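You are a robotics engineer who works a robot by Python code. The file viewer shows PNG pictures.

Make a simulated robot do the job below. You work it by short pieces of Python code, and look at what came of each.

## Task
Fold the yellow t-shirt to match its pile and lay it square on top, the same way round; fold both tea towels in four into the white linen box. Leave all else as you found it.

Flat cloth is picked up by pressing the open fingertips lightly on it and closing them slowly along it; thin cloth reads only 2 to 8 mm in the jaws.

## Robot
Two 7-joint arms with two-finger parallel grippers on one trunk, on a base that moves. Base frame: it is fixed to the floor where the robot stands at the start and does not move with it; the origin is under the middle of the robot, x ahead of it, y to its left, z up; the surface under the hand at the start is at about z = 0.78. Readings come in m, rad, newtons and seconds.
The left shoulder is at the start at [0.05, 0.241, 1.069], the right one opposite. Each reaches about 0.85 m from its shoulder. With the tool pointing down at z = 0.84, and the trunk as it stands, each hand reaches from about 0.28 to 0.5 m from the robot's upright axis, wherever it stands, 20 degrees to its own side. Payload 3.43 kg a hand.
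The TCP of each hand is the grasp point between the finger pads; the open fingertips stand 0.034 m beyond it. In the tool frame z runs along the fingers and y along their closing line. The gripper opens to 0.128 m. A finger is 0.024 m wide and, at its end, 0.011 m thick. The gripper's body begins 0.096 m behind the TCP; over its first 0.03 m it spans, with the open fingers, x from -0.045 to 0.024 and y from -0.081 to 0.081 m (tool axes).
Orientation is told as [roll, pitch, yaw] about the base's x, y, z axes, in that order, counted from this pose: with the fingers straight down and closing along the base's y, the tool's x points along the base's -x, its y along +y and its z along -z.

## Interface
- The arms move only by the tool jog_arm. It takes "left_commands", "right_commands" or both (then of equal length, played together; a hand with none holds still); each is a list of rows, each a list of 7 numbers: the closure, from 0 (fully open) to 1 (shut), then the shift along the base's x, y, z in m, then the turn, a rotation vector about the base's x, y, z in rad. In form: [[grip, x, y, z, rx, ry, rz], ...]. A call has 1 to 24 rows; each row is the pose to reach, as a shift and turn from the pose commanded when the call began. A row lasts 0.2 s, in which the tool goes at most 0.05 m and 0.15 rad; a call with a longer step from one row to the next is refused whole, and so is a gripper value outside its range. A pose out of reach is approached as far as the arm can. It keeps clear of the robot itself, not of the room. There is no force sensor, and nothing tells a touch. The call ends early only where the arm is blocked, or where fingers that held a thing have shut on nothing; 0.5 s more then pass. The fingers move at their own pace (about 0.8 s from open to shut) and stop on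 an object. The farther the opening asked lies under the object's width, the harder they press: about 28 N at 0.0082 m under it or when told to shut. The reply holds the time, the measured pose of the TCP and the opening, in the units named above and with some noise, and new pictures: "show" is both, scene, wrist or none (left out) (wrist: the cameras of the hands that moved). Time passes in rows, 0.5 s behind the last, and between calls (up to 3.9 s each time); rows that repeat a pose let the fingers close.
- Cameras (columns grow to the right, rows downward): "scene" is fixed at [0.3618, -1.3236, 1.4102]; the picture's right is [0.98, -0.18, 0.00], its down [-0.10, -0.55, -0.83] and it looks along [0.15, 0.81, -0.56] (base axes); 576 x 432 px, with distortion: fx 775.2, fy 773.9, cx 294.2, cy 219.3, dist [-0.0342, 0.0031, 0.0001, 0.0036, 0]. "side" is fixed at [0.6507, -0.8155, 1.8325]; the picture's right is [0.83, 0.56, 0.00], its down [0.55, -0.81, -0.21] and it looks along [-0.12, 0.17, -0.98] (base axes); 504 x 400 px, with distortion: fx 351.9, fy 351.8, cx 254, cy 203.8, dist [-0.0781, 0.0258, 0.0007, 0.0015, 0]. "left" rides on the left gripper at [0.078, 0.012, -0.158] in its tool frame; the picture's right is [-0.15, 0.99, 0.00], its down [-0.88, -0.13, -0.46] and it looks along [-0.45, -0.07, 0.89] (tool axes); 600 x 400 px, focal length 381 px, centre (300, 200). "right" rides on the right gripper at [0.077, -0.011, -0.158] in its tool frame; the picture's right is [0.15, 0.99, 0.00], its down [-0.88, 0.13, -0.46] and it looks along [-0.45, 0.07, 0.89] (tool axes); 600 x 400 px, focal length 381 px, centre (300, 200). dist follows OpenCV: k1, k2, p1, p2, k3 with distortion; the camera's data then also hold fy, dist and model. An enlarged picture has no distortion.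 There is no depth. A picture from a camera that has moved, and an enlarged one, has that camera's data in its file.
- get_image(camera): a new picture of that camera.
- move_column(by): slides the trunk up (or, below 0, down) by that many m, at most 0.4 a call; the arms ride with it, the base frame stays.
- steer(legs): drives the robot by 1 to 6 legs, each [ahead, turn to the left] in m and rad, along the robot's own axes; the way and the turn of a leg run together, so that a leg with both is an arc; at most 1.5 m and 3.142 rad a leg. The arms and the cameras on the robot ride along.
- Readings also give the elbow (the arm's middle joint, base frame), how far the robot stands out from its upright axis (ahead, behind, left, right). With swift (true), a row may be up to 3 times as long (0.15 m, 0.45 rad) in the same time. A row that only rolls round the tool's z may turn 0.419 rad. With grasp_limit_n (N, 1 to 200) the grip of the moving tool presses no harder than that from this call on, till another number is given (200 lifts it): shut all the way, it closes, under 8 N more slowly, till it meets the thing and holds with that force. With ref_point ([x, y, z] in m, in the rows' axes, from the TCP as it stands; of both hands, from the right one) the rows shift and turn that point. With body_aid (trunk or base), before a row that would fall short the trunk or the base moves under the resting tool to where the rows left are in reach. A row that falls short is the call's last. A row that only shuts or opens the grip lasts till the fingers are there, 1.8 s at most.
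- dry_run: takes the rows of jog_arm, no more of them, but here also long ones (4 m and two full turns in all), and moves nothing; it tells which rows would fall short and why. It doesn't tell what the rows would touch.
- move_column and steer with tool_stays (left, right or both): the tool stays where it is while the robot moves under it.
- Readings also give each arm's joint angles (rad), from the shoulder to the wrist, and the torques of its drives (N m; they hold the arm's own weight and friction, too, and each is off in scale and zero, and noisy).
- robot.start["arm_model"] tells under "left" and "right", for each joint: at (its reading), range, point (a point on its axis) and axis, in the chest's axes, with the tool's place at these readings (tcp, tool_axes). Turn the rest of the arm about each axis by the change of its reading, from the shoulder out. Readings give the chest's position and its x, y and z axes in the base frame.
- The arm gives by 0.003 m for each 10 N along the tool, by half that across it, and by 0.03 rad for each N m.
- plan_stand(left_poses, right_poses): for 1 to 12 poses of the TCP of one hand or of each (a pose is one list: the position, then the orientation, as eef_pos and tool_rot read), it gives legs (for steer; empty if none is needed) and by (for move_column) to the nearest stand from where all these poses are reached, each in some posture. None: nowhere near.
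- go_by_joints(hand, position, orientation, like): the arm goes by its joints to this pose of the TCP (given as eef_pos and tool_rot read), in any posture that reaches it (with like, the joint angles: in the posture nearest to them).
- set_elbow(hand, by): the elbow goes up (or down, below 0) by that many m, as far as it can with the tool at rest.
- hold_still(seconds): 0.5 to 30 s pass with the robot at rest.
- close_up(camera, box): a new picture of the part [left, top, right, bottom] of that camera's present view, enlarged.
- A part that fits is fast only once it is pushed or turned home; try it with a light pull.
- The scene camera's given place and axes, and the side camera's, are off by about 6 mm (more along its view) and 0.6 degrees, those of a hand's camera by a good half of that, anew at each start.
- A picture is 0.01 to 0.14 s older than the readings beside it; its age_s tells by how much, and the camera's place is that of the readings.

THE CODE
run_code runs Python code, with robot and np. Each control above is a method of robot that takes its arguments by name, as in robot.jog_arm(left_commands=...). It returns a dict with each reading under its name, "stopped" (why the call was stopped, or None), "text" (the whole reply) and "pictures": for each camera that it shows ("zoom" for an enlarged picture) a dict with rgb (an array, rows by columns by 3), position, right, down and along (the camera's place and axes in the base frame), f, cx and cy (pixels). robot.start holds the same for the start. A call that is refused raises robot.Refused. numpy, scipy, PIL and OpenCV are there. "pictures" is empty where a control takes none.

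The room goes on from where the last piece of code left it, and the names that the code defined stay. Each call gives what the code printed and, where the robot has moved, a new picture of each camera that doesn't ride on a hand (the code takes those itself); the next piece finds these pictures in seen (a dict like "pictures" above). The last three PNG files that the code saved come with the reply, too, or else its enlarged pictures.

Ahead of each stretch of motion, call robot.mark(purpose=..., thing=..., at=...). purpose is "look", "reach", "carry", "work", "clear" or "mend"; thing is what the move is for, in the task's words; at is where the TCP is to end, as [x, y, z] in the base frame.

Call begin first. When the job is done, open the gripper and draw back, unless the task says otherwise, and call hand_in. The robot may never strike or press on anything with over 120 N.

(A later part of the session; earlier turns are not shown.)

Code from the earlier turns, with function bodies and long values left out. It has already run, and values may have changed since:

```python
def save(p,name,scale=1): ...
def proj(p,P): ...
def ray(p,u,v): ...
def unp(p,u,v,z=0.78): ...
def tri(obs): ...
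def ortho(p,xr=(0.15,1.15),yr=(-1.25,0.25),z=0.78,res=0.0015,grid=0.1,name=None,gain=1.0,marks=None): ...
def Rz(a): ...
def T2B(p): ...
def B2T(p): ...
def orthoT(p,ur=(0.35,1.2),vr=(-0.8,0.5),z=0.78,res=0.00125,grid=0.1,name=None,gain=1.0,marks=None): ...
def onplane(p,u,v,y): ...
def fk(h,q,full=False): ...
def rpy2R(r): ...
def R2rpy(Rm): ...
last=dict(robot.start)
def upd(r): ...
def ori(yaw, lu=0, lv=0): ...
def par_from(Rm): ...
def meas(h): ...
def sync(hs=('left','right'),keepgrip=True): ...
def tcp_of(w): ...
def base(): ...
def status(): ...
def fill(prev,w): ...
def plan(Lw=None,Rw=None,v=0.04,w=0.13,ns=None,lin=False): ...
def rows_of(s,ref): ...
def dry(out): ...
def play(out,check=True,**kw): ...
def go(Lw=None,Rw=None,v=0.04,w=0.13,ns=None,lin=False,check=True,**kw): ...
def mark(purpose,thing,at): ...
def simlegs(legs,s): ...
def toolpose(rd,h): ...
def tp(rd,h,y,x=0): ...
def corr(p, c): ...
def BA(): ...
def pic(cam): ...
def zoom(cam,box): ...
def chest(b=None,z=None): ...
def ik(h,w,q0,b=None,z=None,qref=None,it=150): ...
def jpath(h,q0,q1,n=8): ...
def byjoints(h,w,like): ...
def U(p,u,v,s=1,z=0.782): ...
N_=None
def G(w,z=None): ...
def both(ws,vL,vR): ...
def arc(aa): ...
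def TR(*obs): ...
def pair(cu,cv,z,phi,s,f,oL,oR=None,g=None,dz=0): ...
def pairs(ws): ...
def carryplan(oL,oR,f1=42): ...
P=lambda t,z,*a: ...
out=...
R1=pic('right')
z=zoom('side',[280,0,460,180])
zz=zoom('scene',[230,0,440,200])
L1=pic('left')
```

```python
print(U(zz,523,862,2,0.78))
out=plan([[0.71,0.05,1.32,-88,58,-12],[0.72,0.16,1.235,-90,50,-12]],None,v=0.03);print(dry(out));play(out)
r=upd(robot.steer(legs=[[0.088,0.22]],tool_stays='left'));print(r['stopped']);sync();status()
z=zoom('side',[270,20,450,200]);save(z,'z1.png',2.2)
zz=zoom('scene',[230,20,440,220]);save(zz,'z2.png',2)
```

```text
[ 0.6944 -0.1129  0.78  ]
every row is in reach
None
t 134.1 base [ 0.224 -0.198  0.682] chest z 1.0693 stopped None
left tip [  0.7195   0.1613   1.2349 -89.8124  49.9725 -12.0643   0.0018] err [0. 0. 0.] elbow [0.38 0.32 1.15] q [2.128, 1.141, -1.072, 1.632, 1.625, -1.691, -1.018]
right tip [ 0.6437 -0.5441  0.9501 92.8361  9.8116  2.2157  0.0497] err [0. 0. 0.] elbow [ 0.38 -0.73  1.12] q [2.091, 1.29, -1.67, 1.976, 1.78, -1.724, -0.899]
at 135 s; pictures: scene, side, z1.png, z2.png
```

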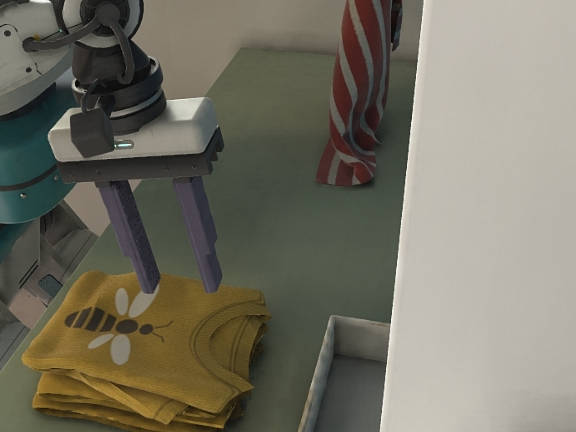

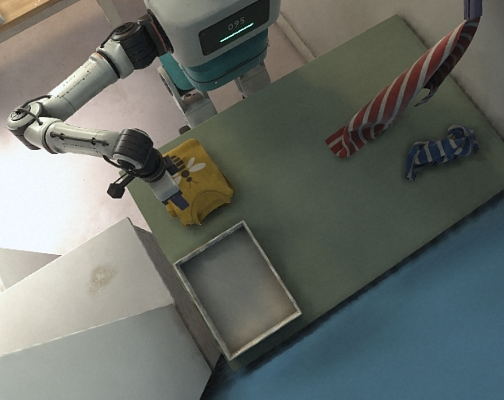

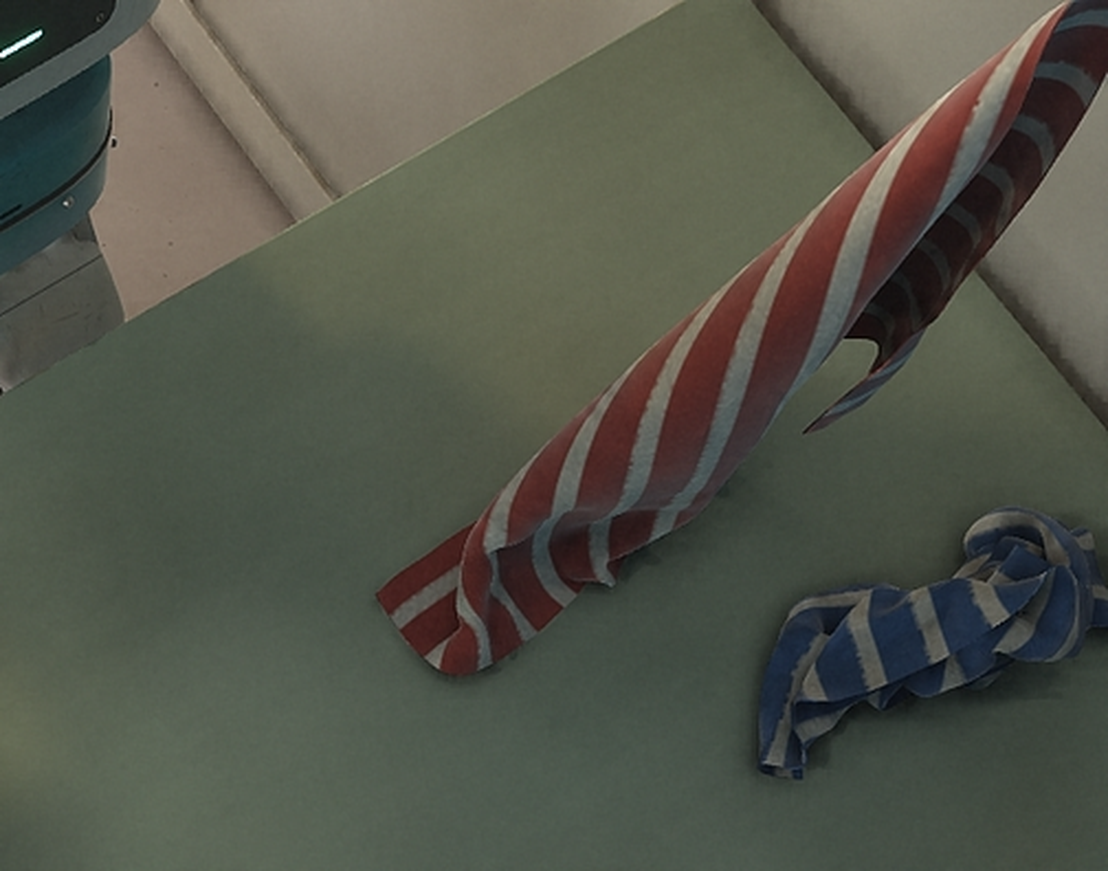

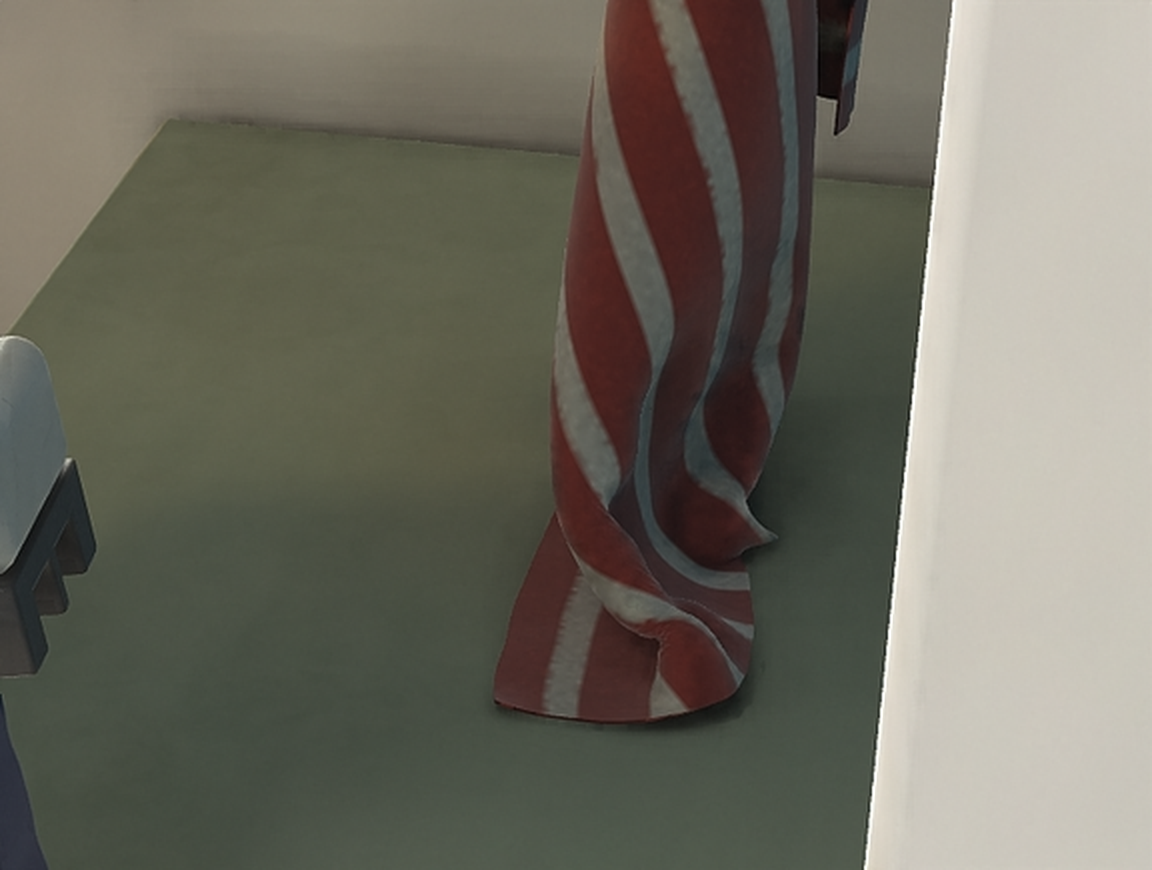

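```python
print('C',TR((z,376,595,2.2),(zz,495,703,2)),'long',U(z,470,526,2.2,0.782),U(z,400,570,2.2,0.782),'short',U(z,428,659,2.2,0.782),U(z,399,630,2.2,0.782))
print('D',TR((z,805,433,2.2),(zz,837,134,2)))
def cornerpinch(c,b,yaw,lean_x=0,d=0.03,op=0.036):
    # c corner, b inward bisector; returns way points down and way points shut
    b=np.array(b,float);b/=np.linalg.norm(b);c=np.array(c[:2],float);n=np.array([b[1],-b[0]])
    ln=2*b+lean_x*n;zl=0.012*np.sin(np.radians(abs(lean_x)))
    t=d-op/2
    down=[[*(c+t*b),0.80+zl,yaw,*ln,op],[*(c+t*b),0.786+zl],[*(c+t*b),0.7788+zl]]
    shut=[[*(c+(d-0.001)*b),0.779+zl,yaw,*(ln+b),0.002],G(0),G(0)]
    return down,shut
cC=TR((z,376,595,2.2),(zz,495,703,2))[0]
for yaw in (-46,134):
    down,shut=cornerpinch(cC,(0.72,0.69),yaw)
    W=[[cC[0]-0.01,cC[1]-0.1,0.90,yaw if yaw>0 else -10,5,3,0.04]]+down+shut
    W+=[[0.72,-0.18,0.92,yaw,10,10],[0.78,-0.36,1.1,90 if yaw>0 else -90,35,25],[0.54,-0.36,0.8,N_,10,15]]
    print(yaw,dry(plan(None,W)))
```

```text
C (array([ 0.6767, -0.0733,  0.7827]), np.float64(0.2)) long [0.6695 0.0099 0.782 ] [ 0.6705 -0.049   0.782 ] short [ 0.7332 -0.0693  0.782 ] [ 0.7058 -0.0741  0.782 ]
D (array([0.7591, 0.1567, 0.9102]), np.float64(0.6))
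-46 right hand would fall short: row 16, 17, 18, 19, 20, 21, 22, 23, 24 (row 16: joint 7 at its end (1 is at the shoulder); short by 0.005 m and 0.628 rad; the last pose is in reach with the trunk moved by -0.1 m; with body_aid the robot looks for a place from which the rows are in reach)
134 right hand would fall short: row 24 (row 24: joint 4 at its end (1 is at the shoulder); short by 0.043 m and 0.052 rad; the last pose is in reach with the trunk moved by -0.1 m; with body_aid the robot looks for a place from which the rows are in reach)
at 136 s; pictures: scene, side
```

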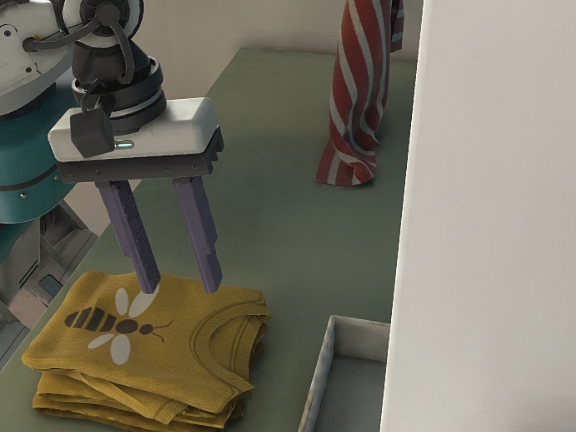

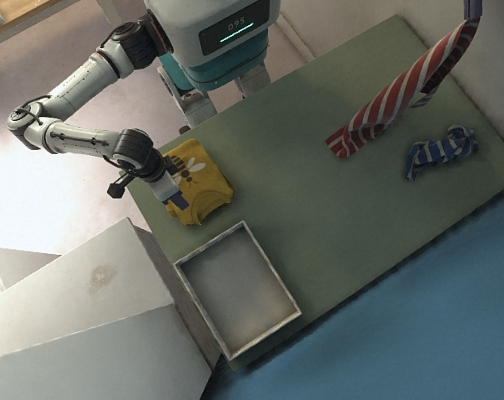

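```python
down,shut=cornerpinch(cC,(0.66,0.75),139)
mark('reach','red tea towel',down[-1])
go(None,[[0.675,-0.16,0.885,130,3,3,0.038]]+down,v=[0.045,0.035,0.01,0.004]);status()
zr=zoom('right',[200,60,400,240]);save(zr,'r0.png',1.3)
go(None,shut,ns=[6,1,1],lin=True);status()
zr=zoom('right',[200,60,400,240]);save(zr,'r.png',1.3)
```

```text
t 139.7 base [ 0.224 -0.198  0.682] chest z 1.0699 stopped None
left tip [  0.7191   0.1612   1.2352 -89.7993  50.088  -12.06     0.0018] err [-0.0004 -0.0001  0.0004] elbow [0.38 0.32 1.15] q [2.126, 1.143, -1.072, 1.635, 1.627, -1.689, -1.016]
right tip [  0.6852  -0.0642   0.7812 138.8791   1.3188   1.5107   0.0356] err [0.0005 0.0001 0.0024] elbow [ 0.57 -0.35  1.09] q [1.648, -0.218, -1.758, 1.063, 1.723, -1.4, -1.143]
t 142.4 base [ 0.224 -0.198  0.682] chest z 1.0697 stopped None
left tip [  0.719    0.1612   1.2352 -89.7993  50.088  -12.06     0.0018] err [-0.0005 -0.0001  0.0004] elbow [0.38 0.32 1.15] q [2.126, 1.143, -1.072, 1.635, 1.625, -1.689, -1.016]
right tip [  0.696   -0.052    0.7817 138.8246   1.9346   2.0377   0.0018] err [ 0.0001 -0.0004  0.0027] elbow [ 0.57 -0.34  1.08] q [1.635, -0.267, -1.751, 0.967, 1.716, -1.401, -1.187]
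at 142 s; pictures: scene, side, r0.png, r.png
```

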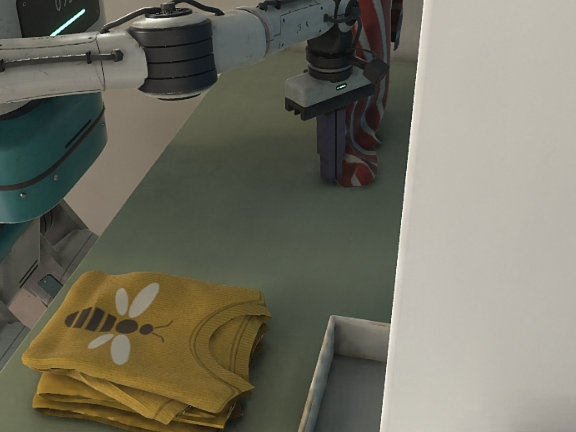

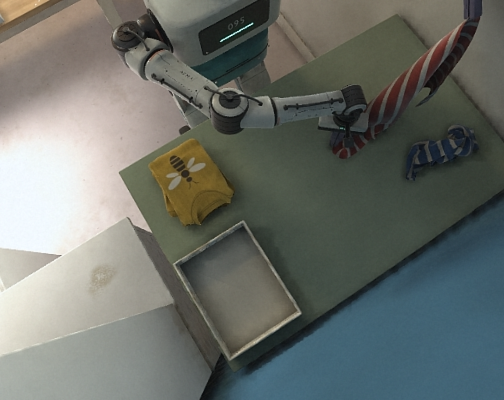

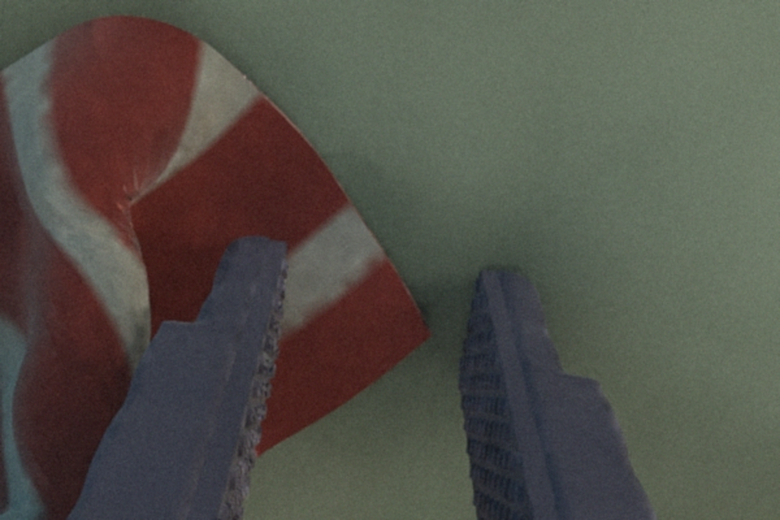

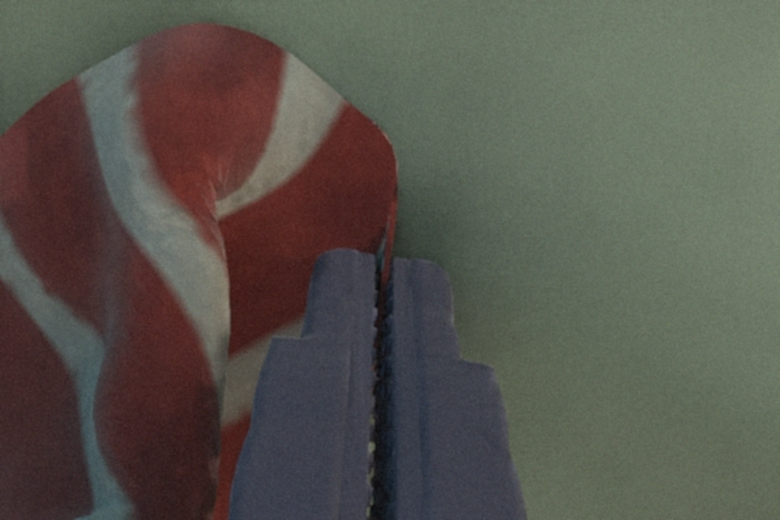

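```python
mark('work','red tea towel',[0.78,-0.36,1.12])
out=plan([[0.725,0.16,1.22,-90,47,-15],[0.75,0.165,1.17,-90,38,-22],[0.78,0.17,1.12,-90,28,-28]],[[0.71,-0.12,0.87,139,6,8],[0.75,-0.27,1.0,135,17,18],[0.78,-0.36,1.12,125,28,28]],v=0.035)
print(np.linalg.norm(out['left'][:,:3]-out['right'][:,:3],axis=1).round(3));print(dry(out));play(out);status()
```

```text
[0.504 0.487 0.472 0.459 0.448 0.442 0.44  0.443 0.449 0.458 0.467 0.477 0.488 0.501 0.515 0.53 ]
every row is in reach
t 146.0 base [ 0.224 -0.198  0.682] chest z 1.0686 stopped None
left tip [  0.7802   0.1698   1.1195 -90.0572  28.0994 -27.8244   0.0018] err [ 0.0002 -0.0002 -0.0005] elbow [0.43 0.3  1.13] q [1.881, 1.026, -1.119, 1.18, 1.838, -1.705, -1.269]
right tip [  0.7799  -0.3603   1.1201 125.2083  28.1186  28.0411   0.0018] err [-0.0001 -0.0003  0.0001] elbow [ 0.47 -0.66  1.17] q [2.035, 0.859, -1.374, 1.564, 1.871, -1.414, -1.347]
at 146 s; pictures: scene, side
```

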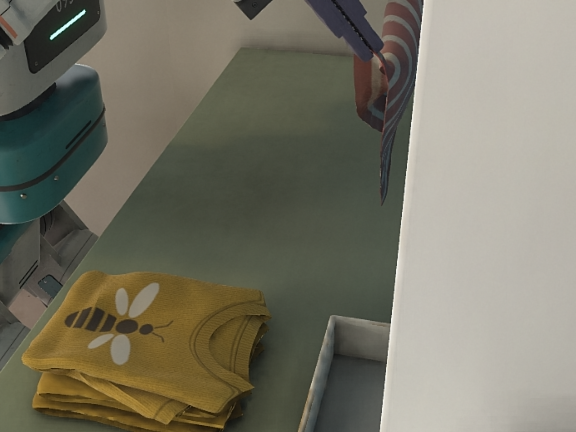

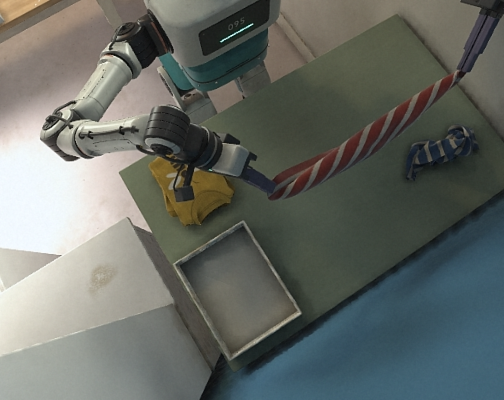

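```python
z=zoom('side',[240,20,500,260]);save(z,'z1.png',2.2)
L1=pic('left');R1=pic('right');save(L1,'l.png',1.5);save(R1,'r.png',1.5)
```

```text
at 147 s; pictures: z1.png, l.png, r.png
```

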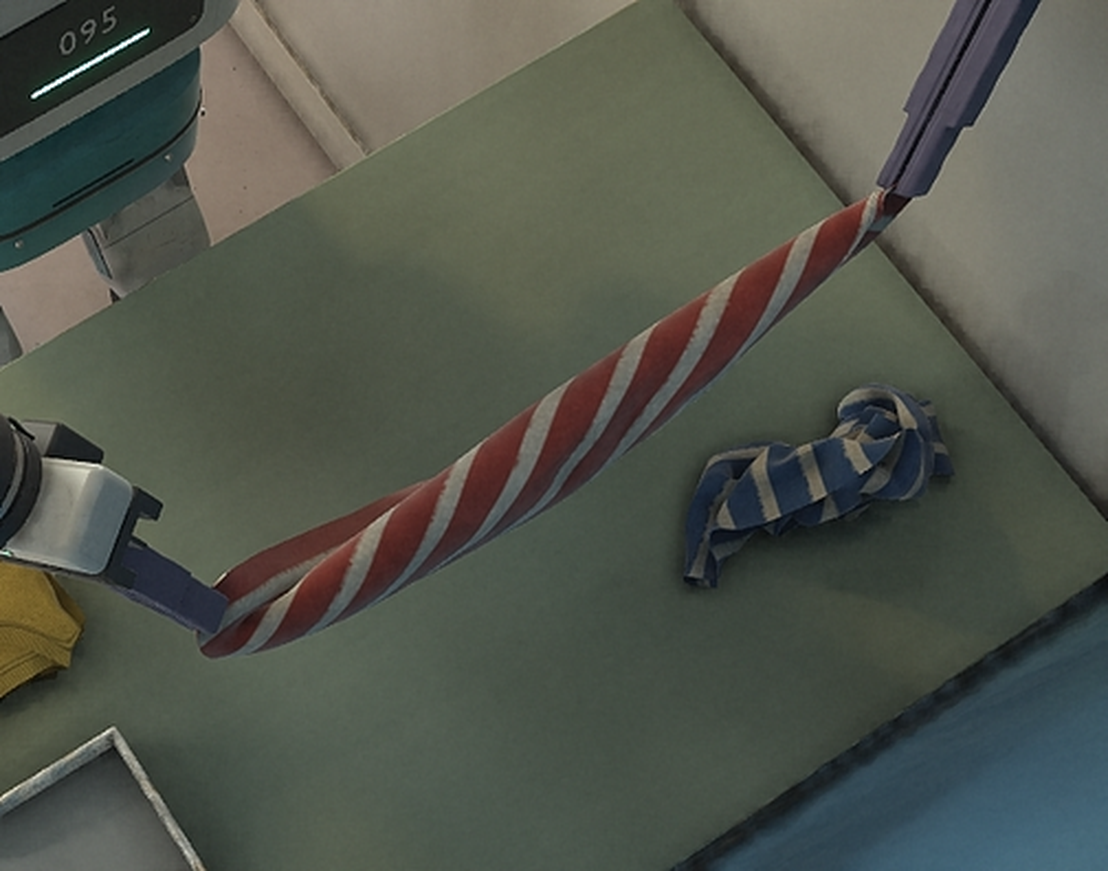

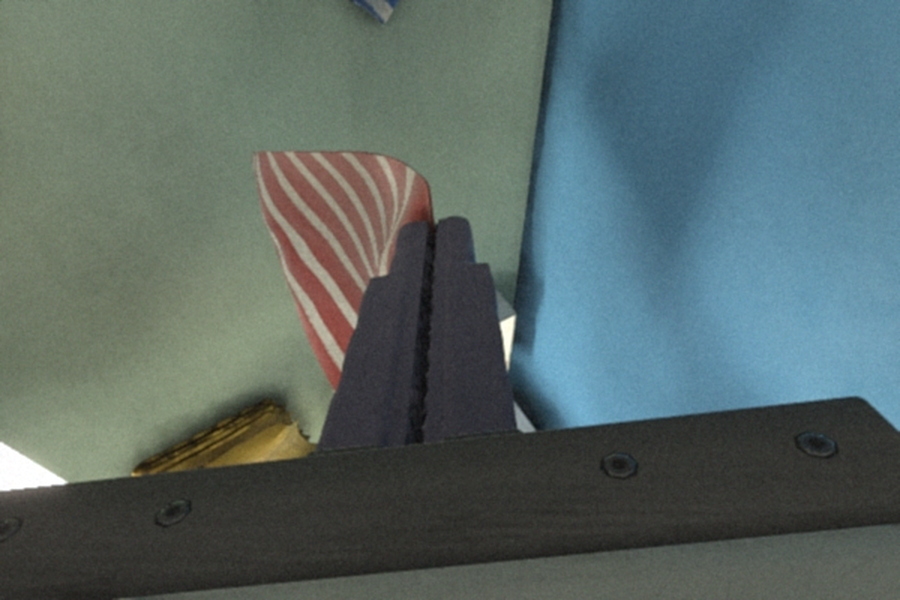

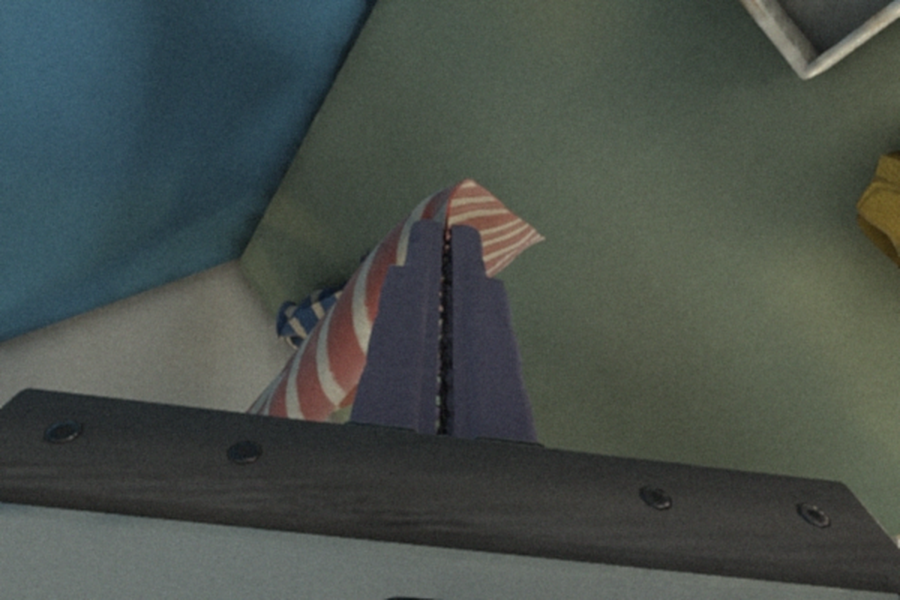

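```python
sc=pic('scene');print(TR((sc,383,204,1),(R1,545,238,1.5)))
ws=[(0.775,1.085,27),(0.74,1.035,25),(0.66,0.945,17),(0.57,0.85,8),(0.515,0.80,2)]
out=plan([[u,0.17,z_+0.005,-90,l,-26] for u,z_,l in ws],[[u,-0.36+0.002*i,z_,125,l,26-2*i] for i,(u,z_,l) in enumerate(ws)],v=0.03);print(dry(out));play(out);status()
z=zoom('side',[210,30,430,230]);save(z,'z1.png',2.2)
```

```text
(array([ 0.7904, -0.202 ,  0.8416]), np.float64(0.4))
every row is in reach
t 151.1 base [ 0.224 -0.198  0.682] chest z 1.0691 stopped None
left tip [  0.5149   0.1698   0.8048 -90.0095   1.8594 -26.1895   0.0018] err [-0.0001 -0.0002 -0.0002] elbow [0.21 0.35 1.08] q [1.375, 1.81, -1.485, 2.082, 2.005, -1.325, -1.395]
right tip [  0.515   -0.3519   0.8    125.0448   1.9468  18.0757   0.0018] err [ 0.      0.0001 -0.    ] elbow [ 0.41 -0.72  1.08] q [1.655, 1.201, -1.719, 2.508, 1.58, -1.19, -0.869]
at 151 s; pictures: scene, side, z1.png
```

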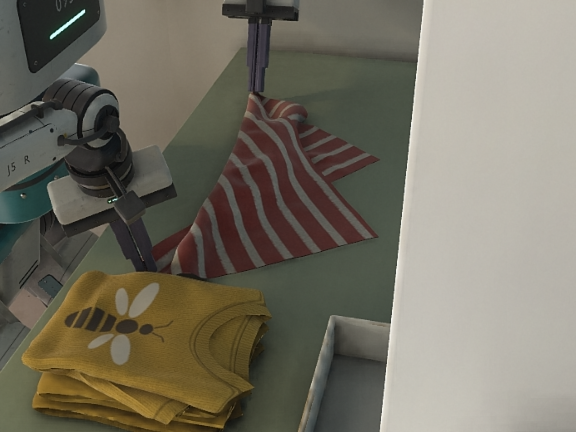

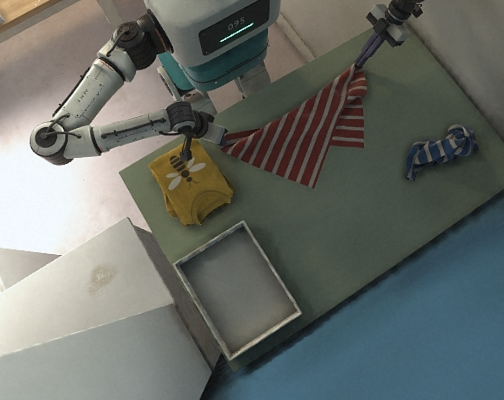

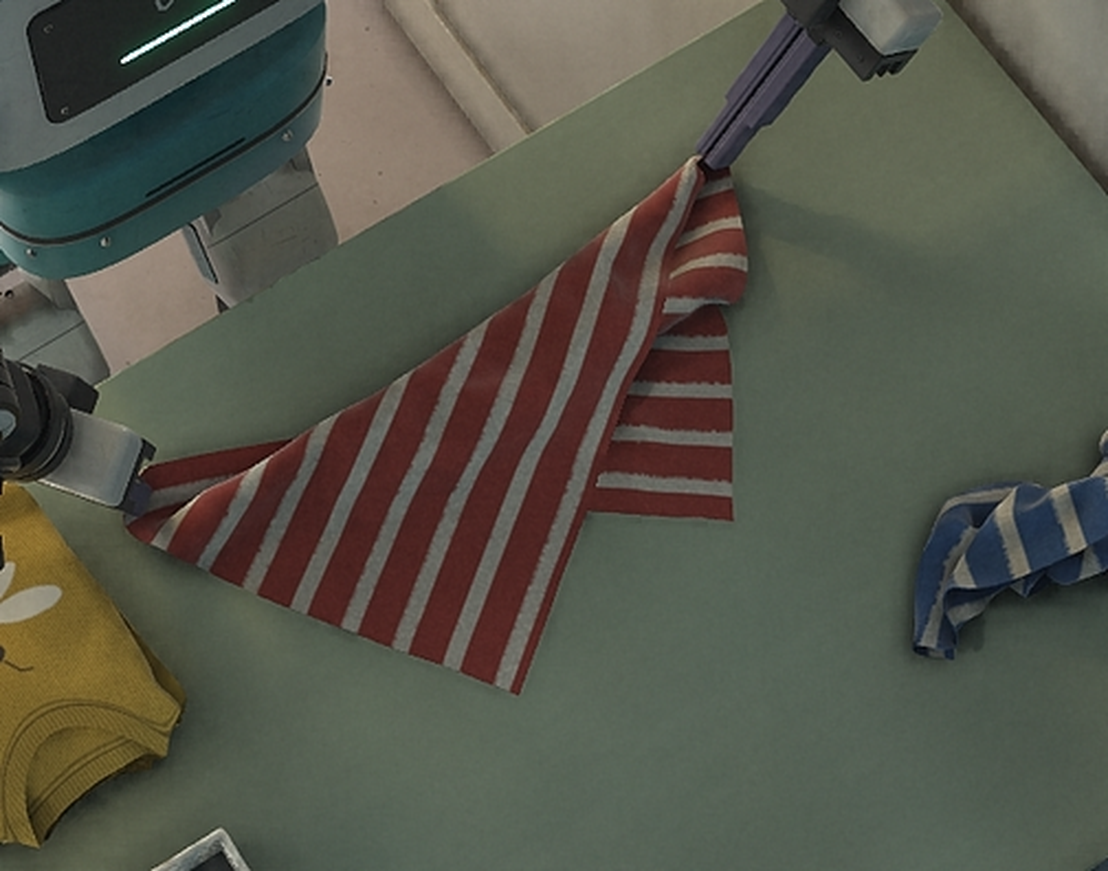

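```python
cB=U(z,519,694,2.2,0.781);e1=U(z,560,580,2.2,0.781)-cB;e2=U(z,400,648,2.2,0.781)-cB
e1/=np.linalg.norm(e1);e2/=np.linalg.norm(e2);bb=(e1+e2)[:2];bb/=np.linalg.norm(bb);yw=np.degrees(np.arctan2(-bb[0],bb[1]))
print(cB,e1,e2,bb,yw,'AB',np.linalg.norm(cB-meas('left')[:3]),'BC',np.linalg.norm(cB-meas('right')[:3]))
print([np.linalg.norm(U(z,*a,2.2,0.781)-cB).round(3) for a in [(505,686),(452,667),(402,650),(350,630),(298,610),(250,588),(203,566),(160,546)]])
down,shut=cornerpinch(cB,bb,yw)
mark('clear','red tea towel',[0.53,-0.355,0.85])
go(None,[[0.515,-0.355,0.803,125,2,17,0.025],[0.53,-0.36,0.85,120,1,14,0.036]],ns=[3,0],v=0.025)
mark('reach','red tea towel',down[-1])
go(None,[[0.74,-0.235,0.85,yw+8,0,3,0.036]]+down,v=[0.045,0.03,0.01,0.004]);status()
zr=zoom('right',[200,60,400,240]);save(zr,'r0.png',1.3)
```

```text
[ 0.787  -0.1904  0.781 ] [-0.6014  0.799   0.    ] [-0.8099 -0.5866  0.    ] [-0.9889  0.1488] 81.44334754371883 AB 0.45202817455084354 BC 0.3168881966029921
[np.float64(0.012), np.float64(0.052), np.float64(0.091), np.float64(0.132), np.float64(0.173), np.float64(0.212), np.float64(0.251), np.float64(0.287)]
t 156.0 base [ 0.224 -0.198  0.682] chest z 1.0692 stopped None
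left tip [  0.515    0.1697   0.8056 -89.9718   2.0377 -26.0745   0.0018] err [ 0.     -0.0003  0.0006] elbow [0.21 0.35 1.08] q [1.375, 1.81, -1.484, 2.082, 2.004, -1.325, -1.393]
right tip [ 0.7755 -0.1885  0.7812 81.8125 -1.8715  0.2693  0.0371] err [0.0003 0.0001 0.0024] elbow [ 0.59 -0.41  1.08] q [1.625, -0.007, -1.759, 0.908, 1.758, -1.473, -0.513]
at 156 s; pictures: scene, side, r0.png
```

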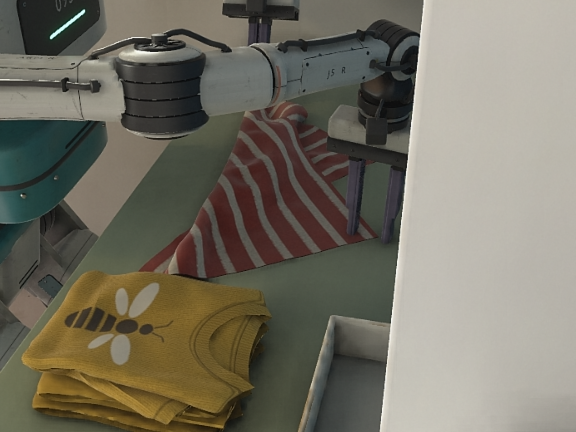

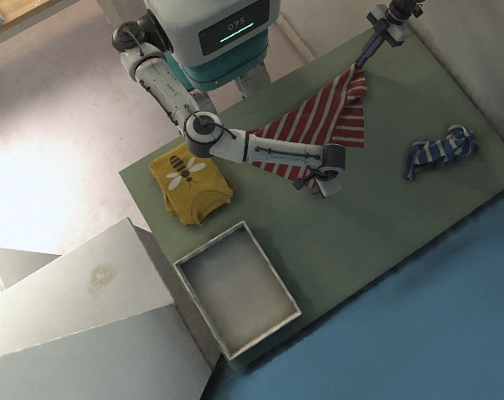

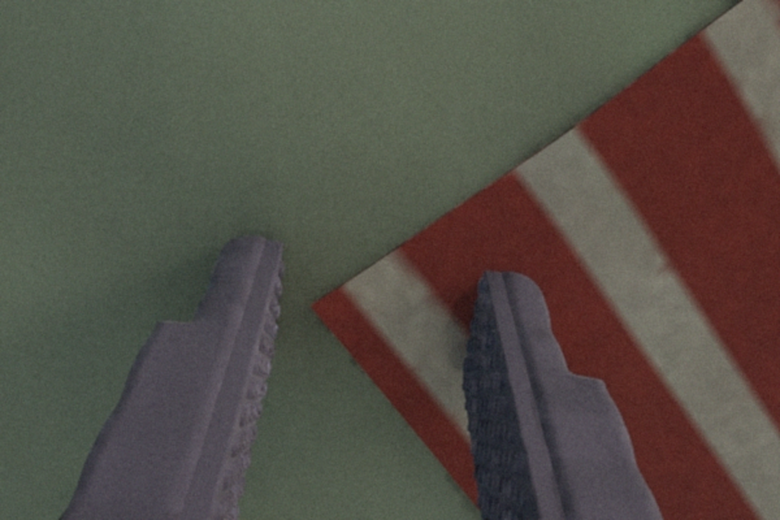

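```python
go(None,shut,ns=[6,1,1],lin=True);print(last['right_grip_width'])
assert last['right_grip_width']>0.001
mark('work','red tea towel',[0.82,-0.35,1.14])
out=plan([[0.55,0.155,0.88,-90,4,-26],[0.68,0.11,1.04,-90,15,-28],[0.81,0.085,1.14,-90,30,-30]],[[0.745,-0.205,0.87,84,2,8],[0.76,-0.29,1.04,88,16,22],[0.81,-0.35,1.14,90,30,30]],v=0.035)
print(np.linalg.norm(out['left'][:,:3]-out['right'][:,:3],axis=1).round(3));print(dry(out));play(out);status()
```

```text
0.0018
[0.432 0.423 0.415 0.41  0.405 0.403 0.402 0.403 0.405 0.408 0.412 0.416 0.422 0.428 0.435]
every row is in reach
t 161.4 base [ 0.224 -0.198  0.682] chest z 1.07 stopped None
left tip [  0.8096   0.0852   1.1401 -90.2254  29.7544 -30.0253   0.0018] err [-0.0004  0.0002  0.0001] elbow [0.46 0.27 1.14] q [1.871, 0.887, -1.094, 1.227, 1.806, -1.611, -1.107]
right tip [ 0.8103 -0.3505  1.1404 90.052  30.0008 29.9515  0.0018] err [ 0.0003 -0.0005  0.0004] elbow [ 0.49 -0.64  1.18] q [2.026, 0.784, -1.361, 1.435, 1.859, -1.386, -0.787]
at 162 s; pictures: scene, side
```

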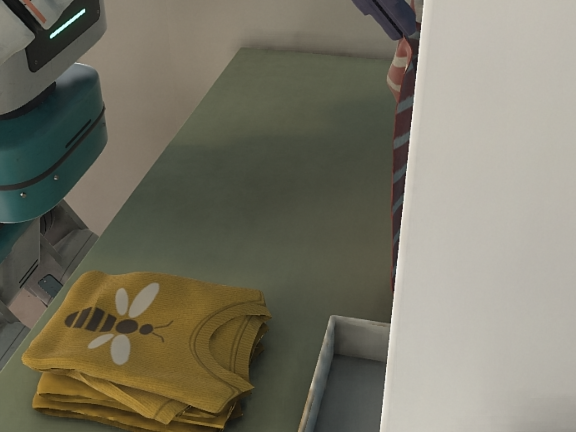

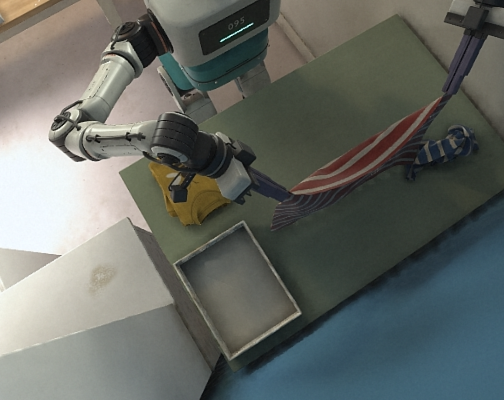

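```python
z=zoom('side',[240,40,500,280]);save(z,'z1.png',2.2)
L1=pic('left');R1=pic('right');save(L1,'l.png',1.5);save(R1,'r.png',1.5)
```

```text
at 164 s; pictures: z1.png, l.png, r.png
```

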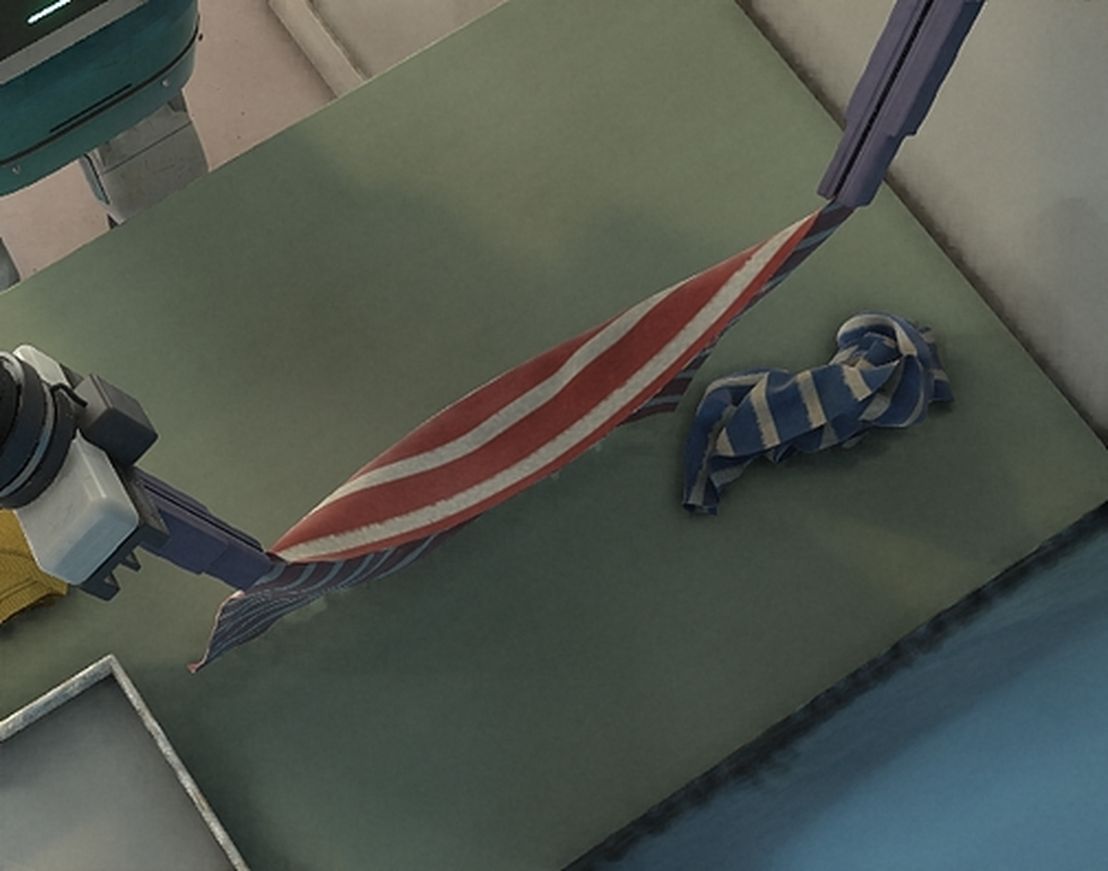

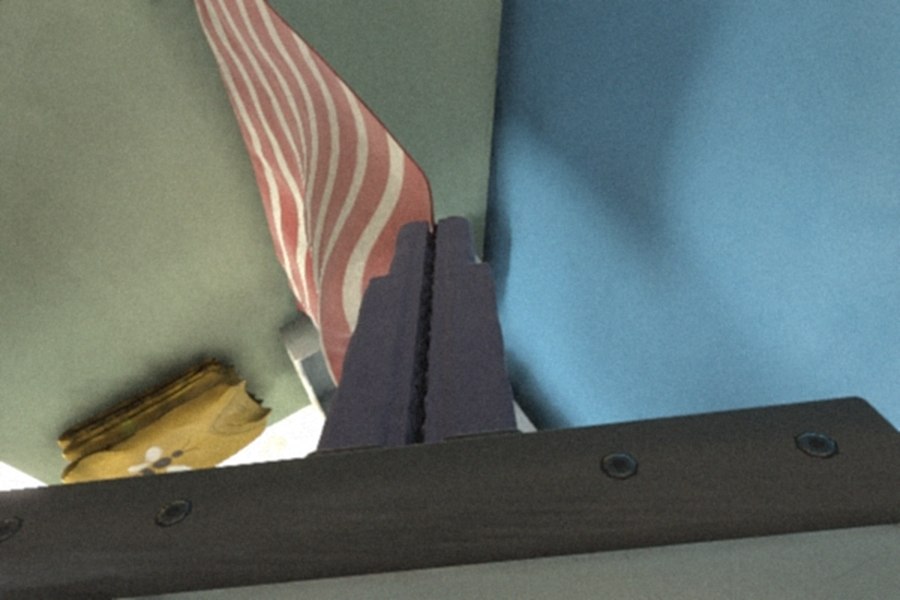

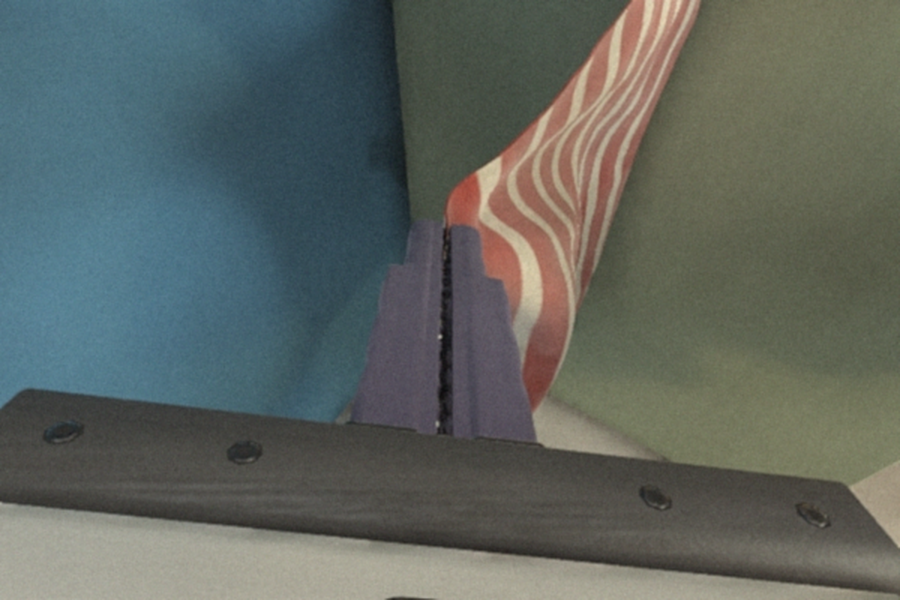

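```python
ws=[(0.815,1.10,29,29),(0.78,1.05,26,28),(0.70,0.96,19,26),(0.60,0.87,9,22),(0.52,0.825,1,18)]
vL,vR=0.095,-0.349
out=plan([[u,vL,z_,-90,l,-i] for u,z_,l,i in ws],[[u,vR,z_,90,l,i] for u,z_,l,i in ws],v=0.028);print(dry(out));play(out);status()
z=zoom('side',[210,40,430,250]);save(z,'z1.png',2.2)
orthoT(z,ur=(0.42,0.92),vr=(-0.45,0.2),z=0.782,res=0.0006,grid=0.05,name='o.png',gain=1.4);
```

```text
every row is in reach
t 169.9 base [ 0.224 -0.198  0.682] chest z 1.0707 stopped None
left tip [  0.5194   0.0951   0.8247 -90.1778   0.7204 -17.8792   0.0018] err [-0.0006  0.0001 -0.0003] elbow [0.27 0.35 1.08] q [1.316, 1.621, -1.279, 2.316, 1.843, -1.384, -0.913]
right tip [ 0.5202 -0.3486  0.8249 90.0065  1.051  17.8774  0.0018] err [ 0.0002  0.0004 -0.0001] elbow [ 0.42 -0.72  1.09] q [1.689, 1.171, -1.648, 2.477, 1.686, -1.248, -0.262]
at 170 s; pictures: scene, side, z1.png, o.png
```

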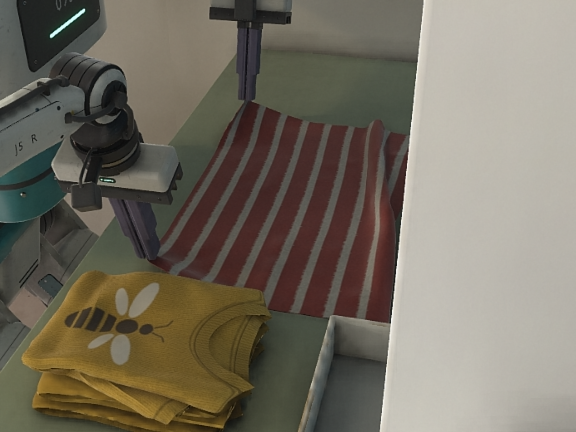

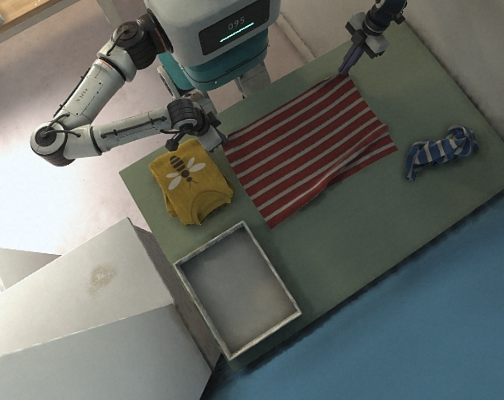

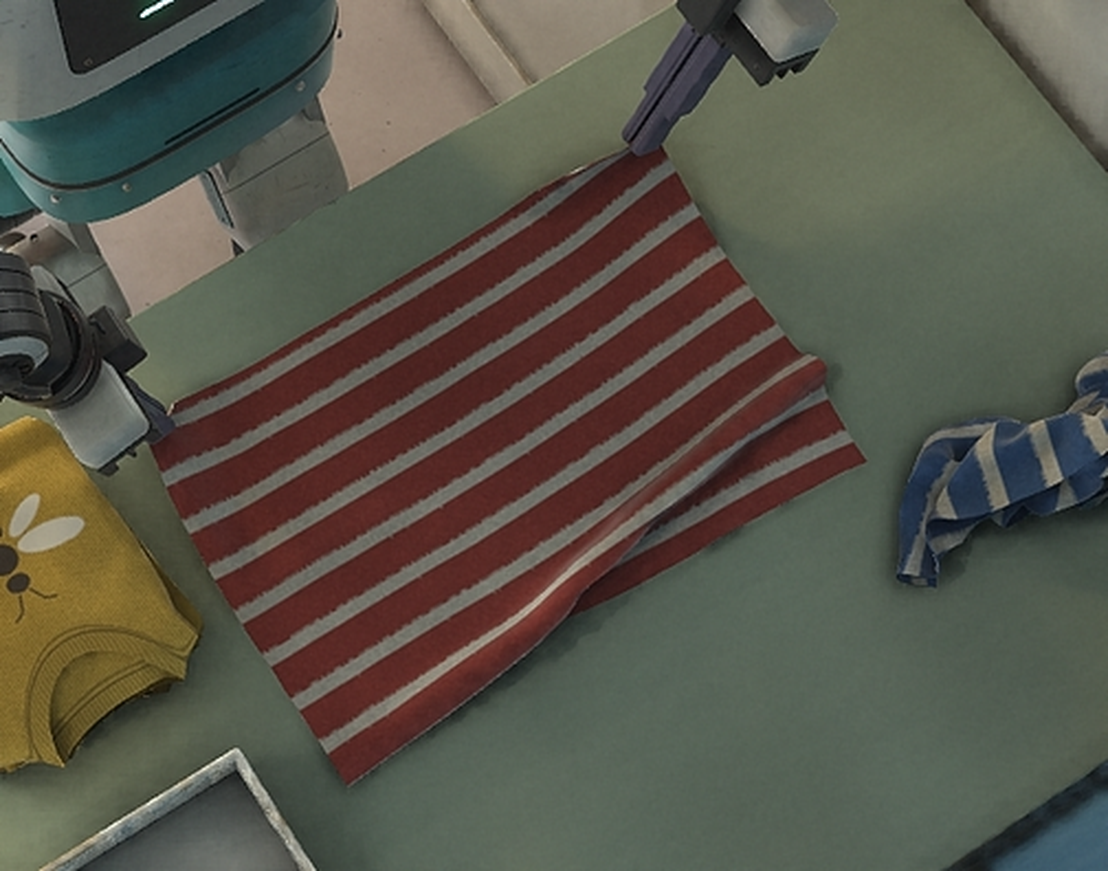

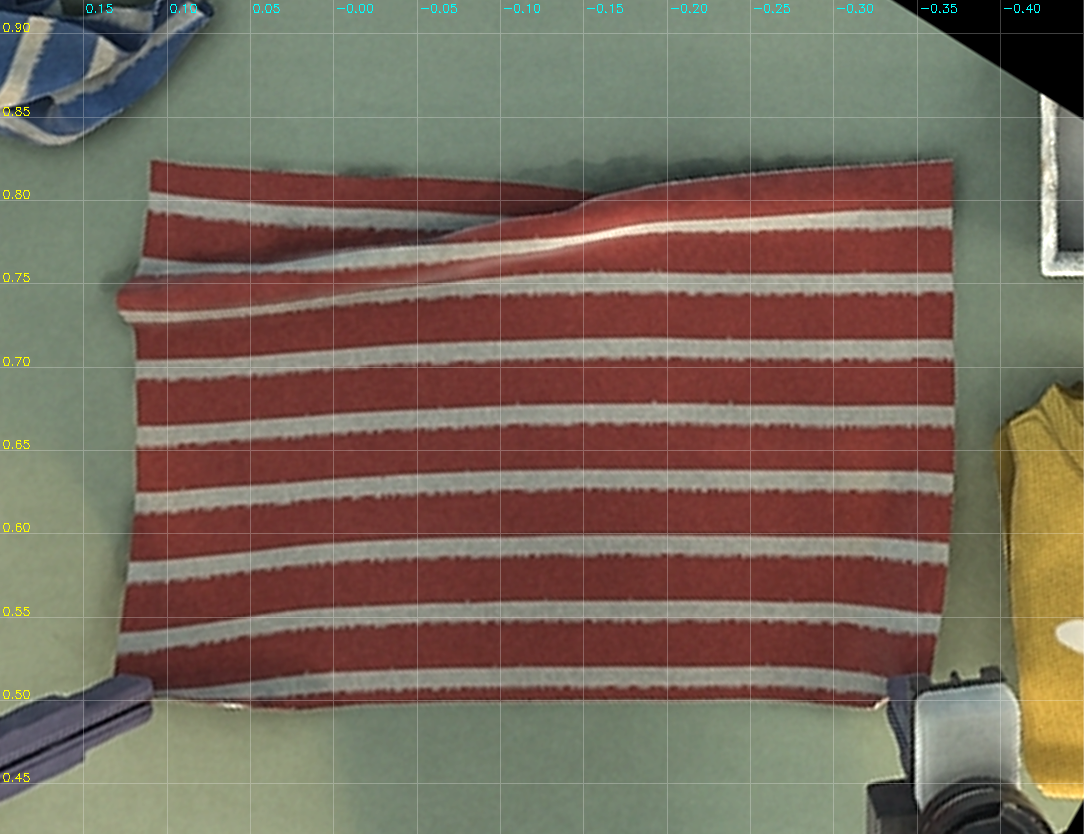

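```python
def two(ws,vL,vR): return [[u,vL,z_,-90,l,-i] for u,z_,l,i in ws],[[u,vR,z_,90,l,i] for u,z_,l,i in ws]
mark('mend','red tea towel',[0.56,-0.349,0.87])
go(*two([(0.62,0.93,11,23),(0.76,1.08,24,28),(0.845,1.15,32,30)],vL,vR),v=[0.04,0.04,0.025]);status()
```

```text
t 173.3 base [ 0.224 -0.198  0.682] chest z 1.0688 stopped None
left tip [  0.8448   0.0952   1.1506 -89.9893  31.8977 -29.8742   0.0018] err [-0.0002  0.0002  0.0006] elbow [0.48 0.25 1.15] q [1.892, 0.792, -1.093, 1.038, 1.754, -1.602, -1.211]
right tip [ 0.8448 -0.3483  1.1501 90.1236 31.7238 29.9371  0.0018] err [-0.0002  0.0007  0.0001] elbow [ 0.5  -0.62  1.18] q [2.019, 0.7, -1.361, 1.279, 1.833, -1.377, -0.866]
at 173 s; pictures: scene, side
```

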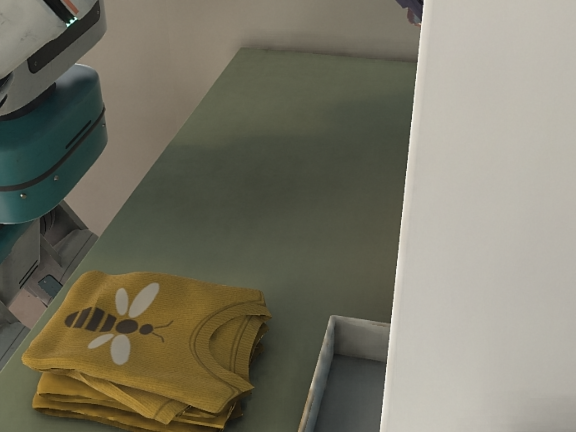

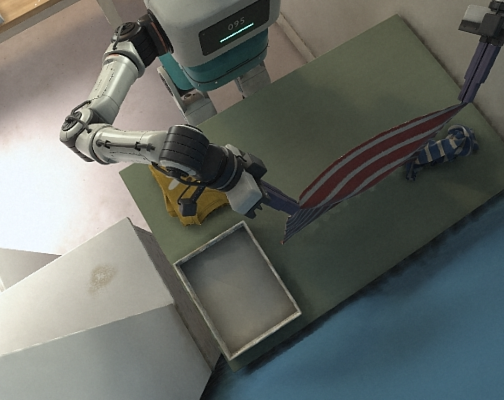

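```python
z=zoom('side',[240,40,500,280]);save(z,'z1.png',2.2)
L1=pic('left');R1=pic('right');save(L1,'l.png',1.5);save(R1,'r.png',1.5)
```

```text
at 176 s; pictures: z1.png, l.png, r.png
```

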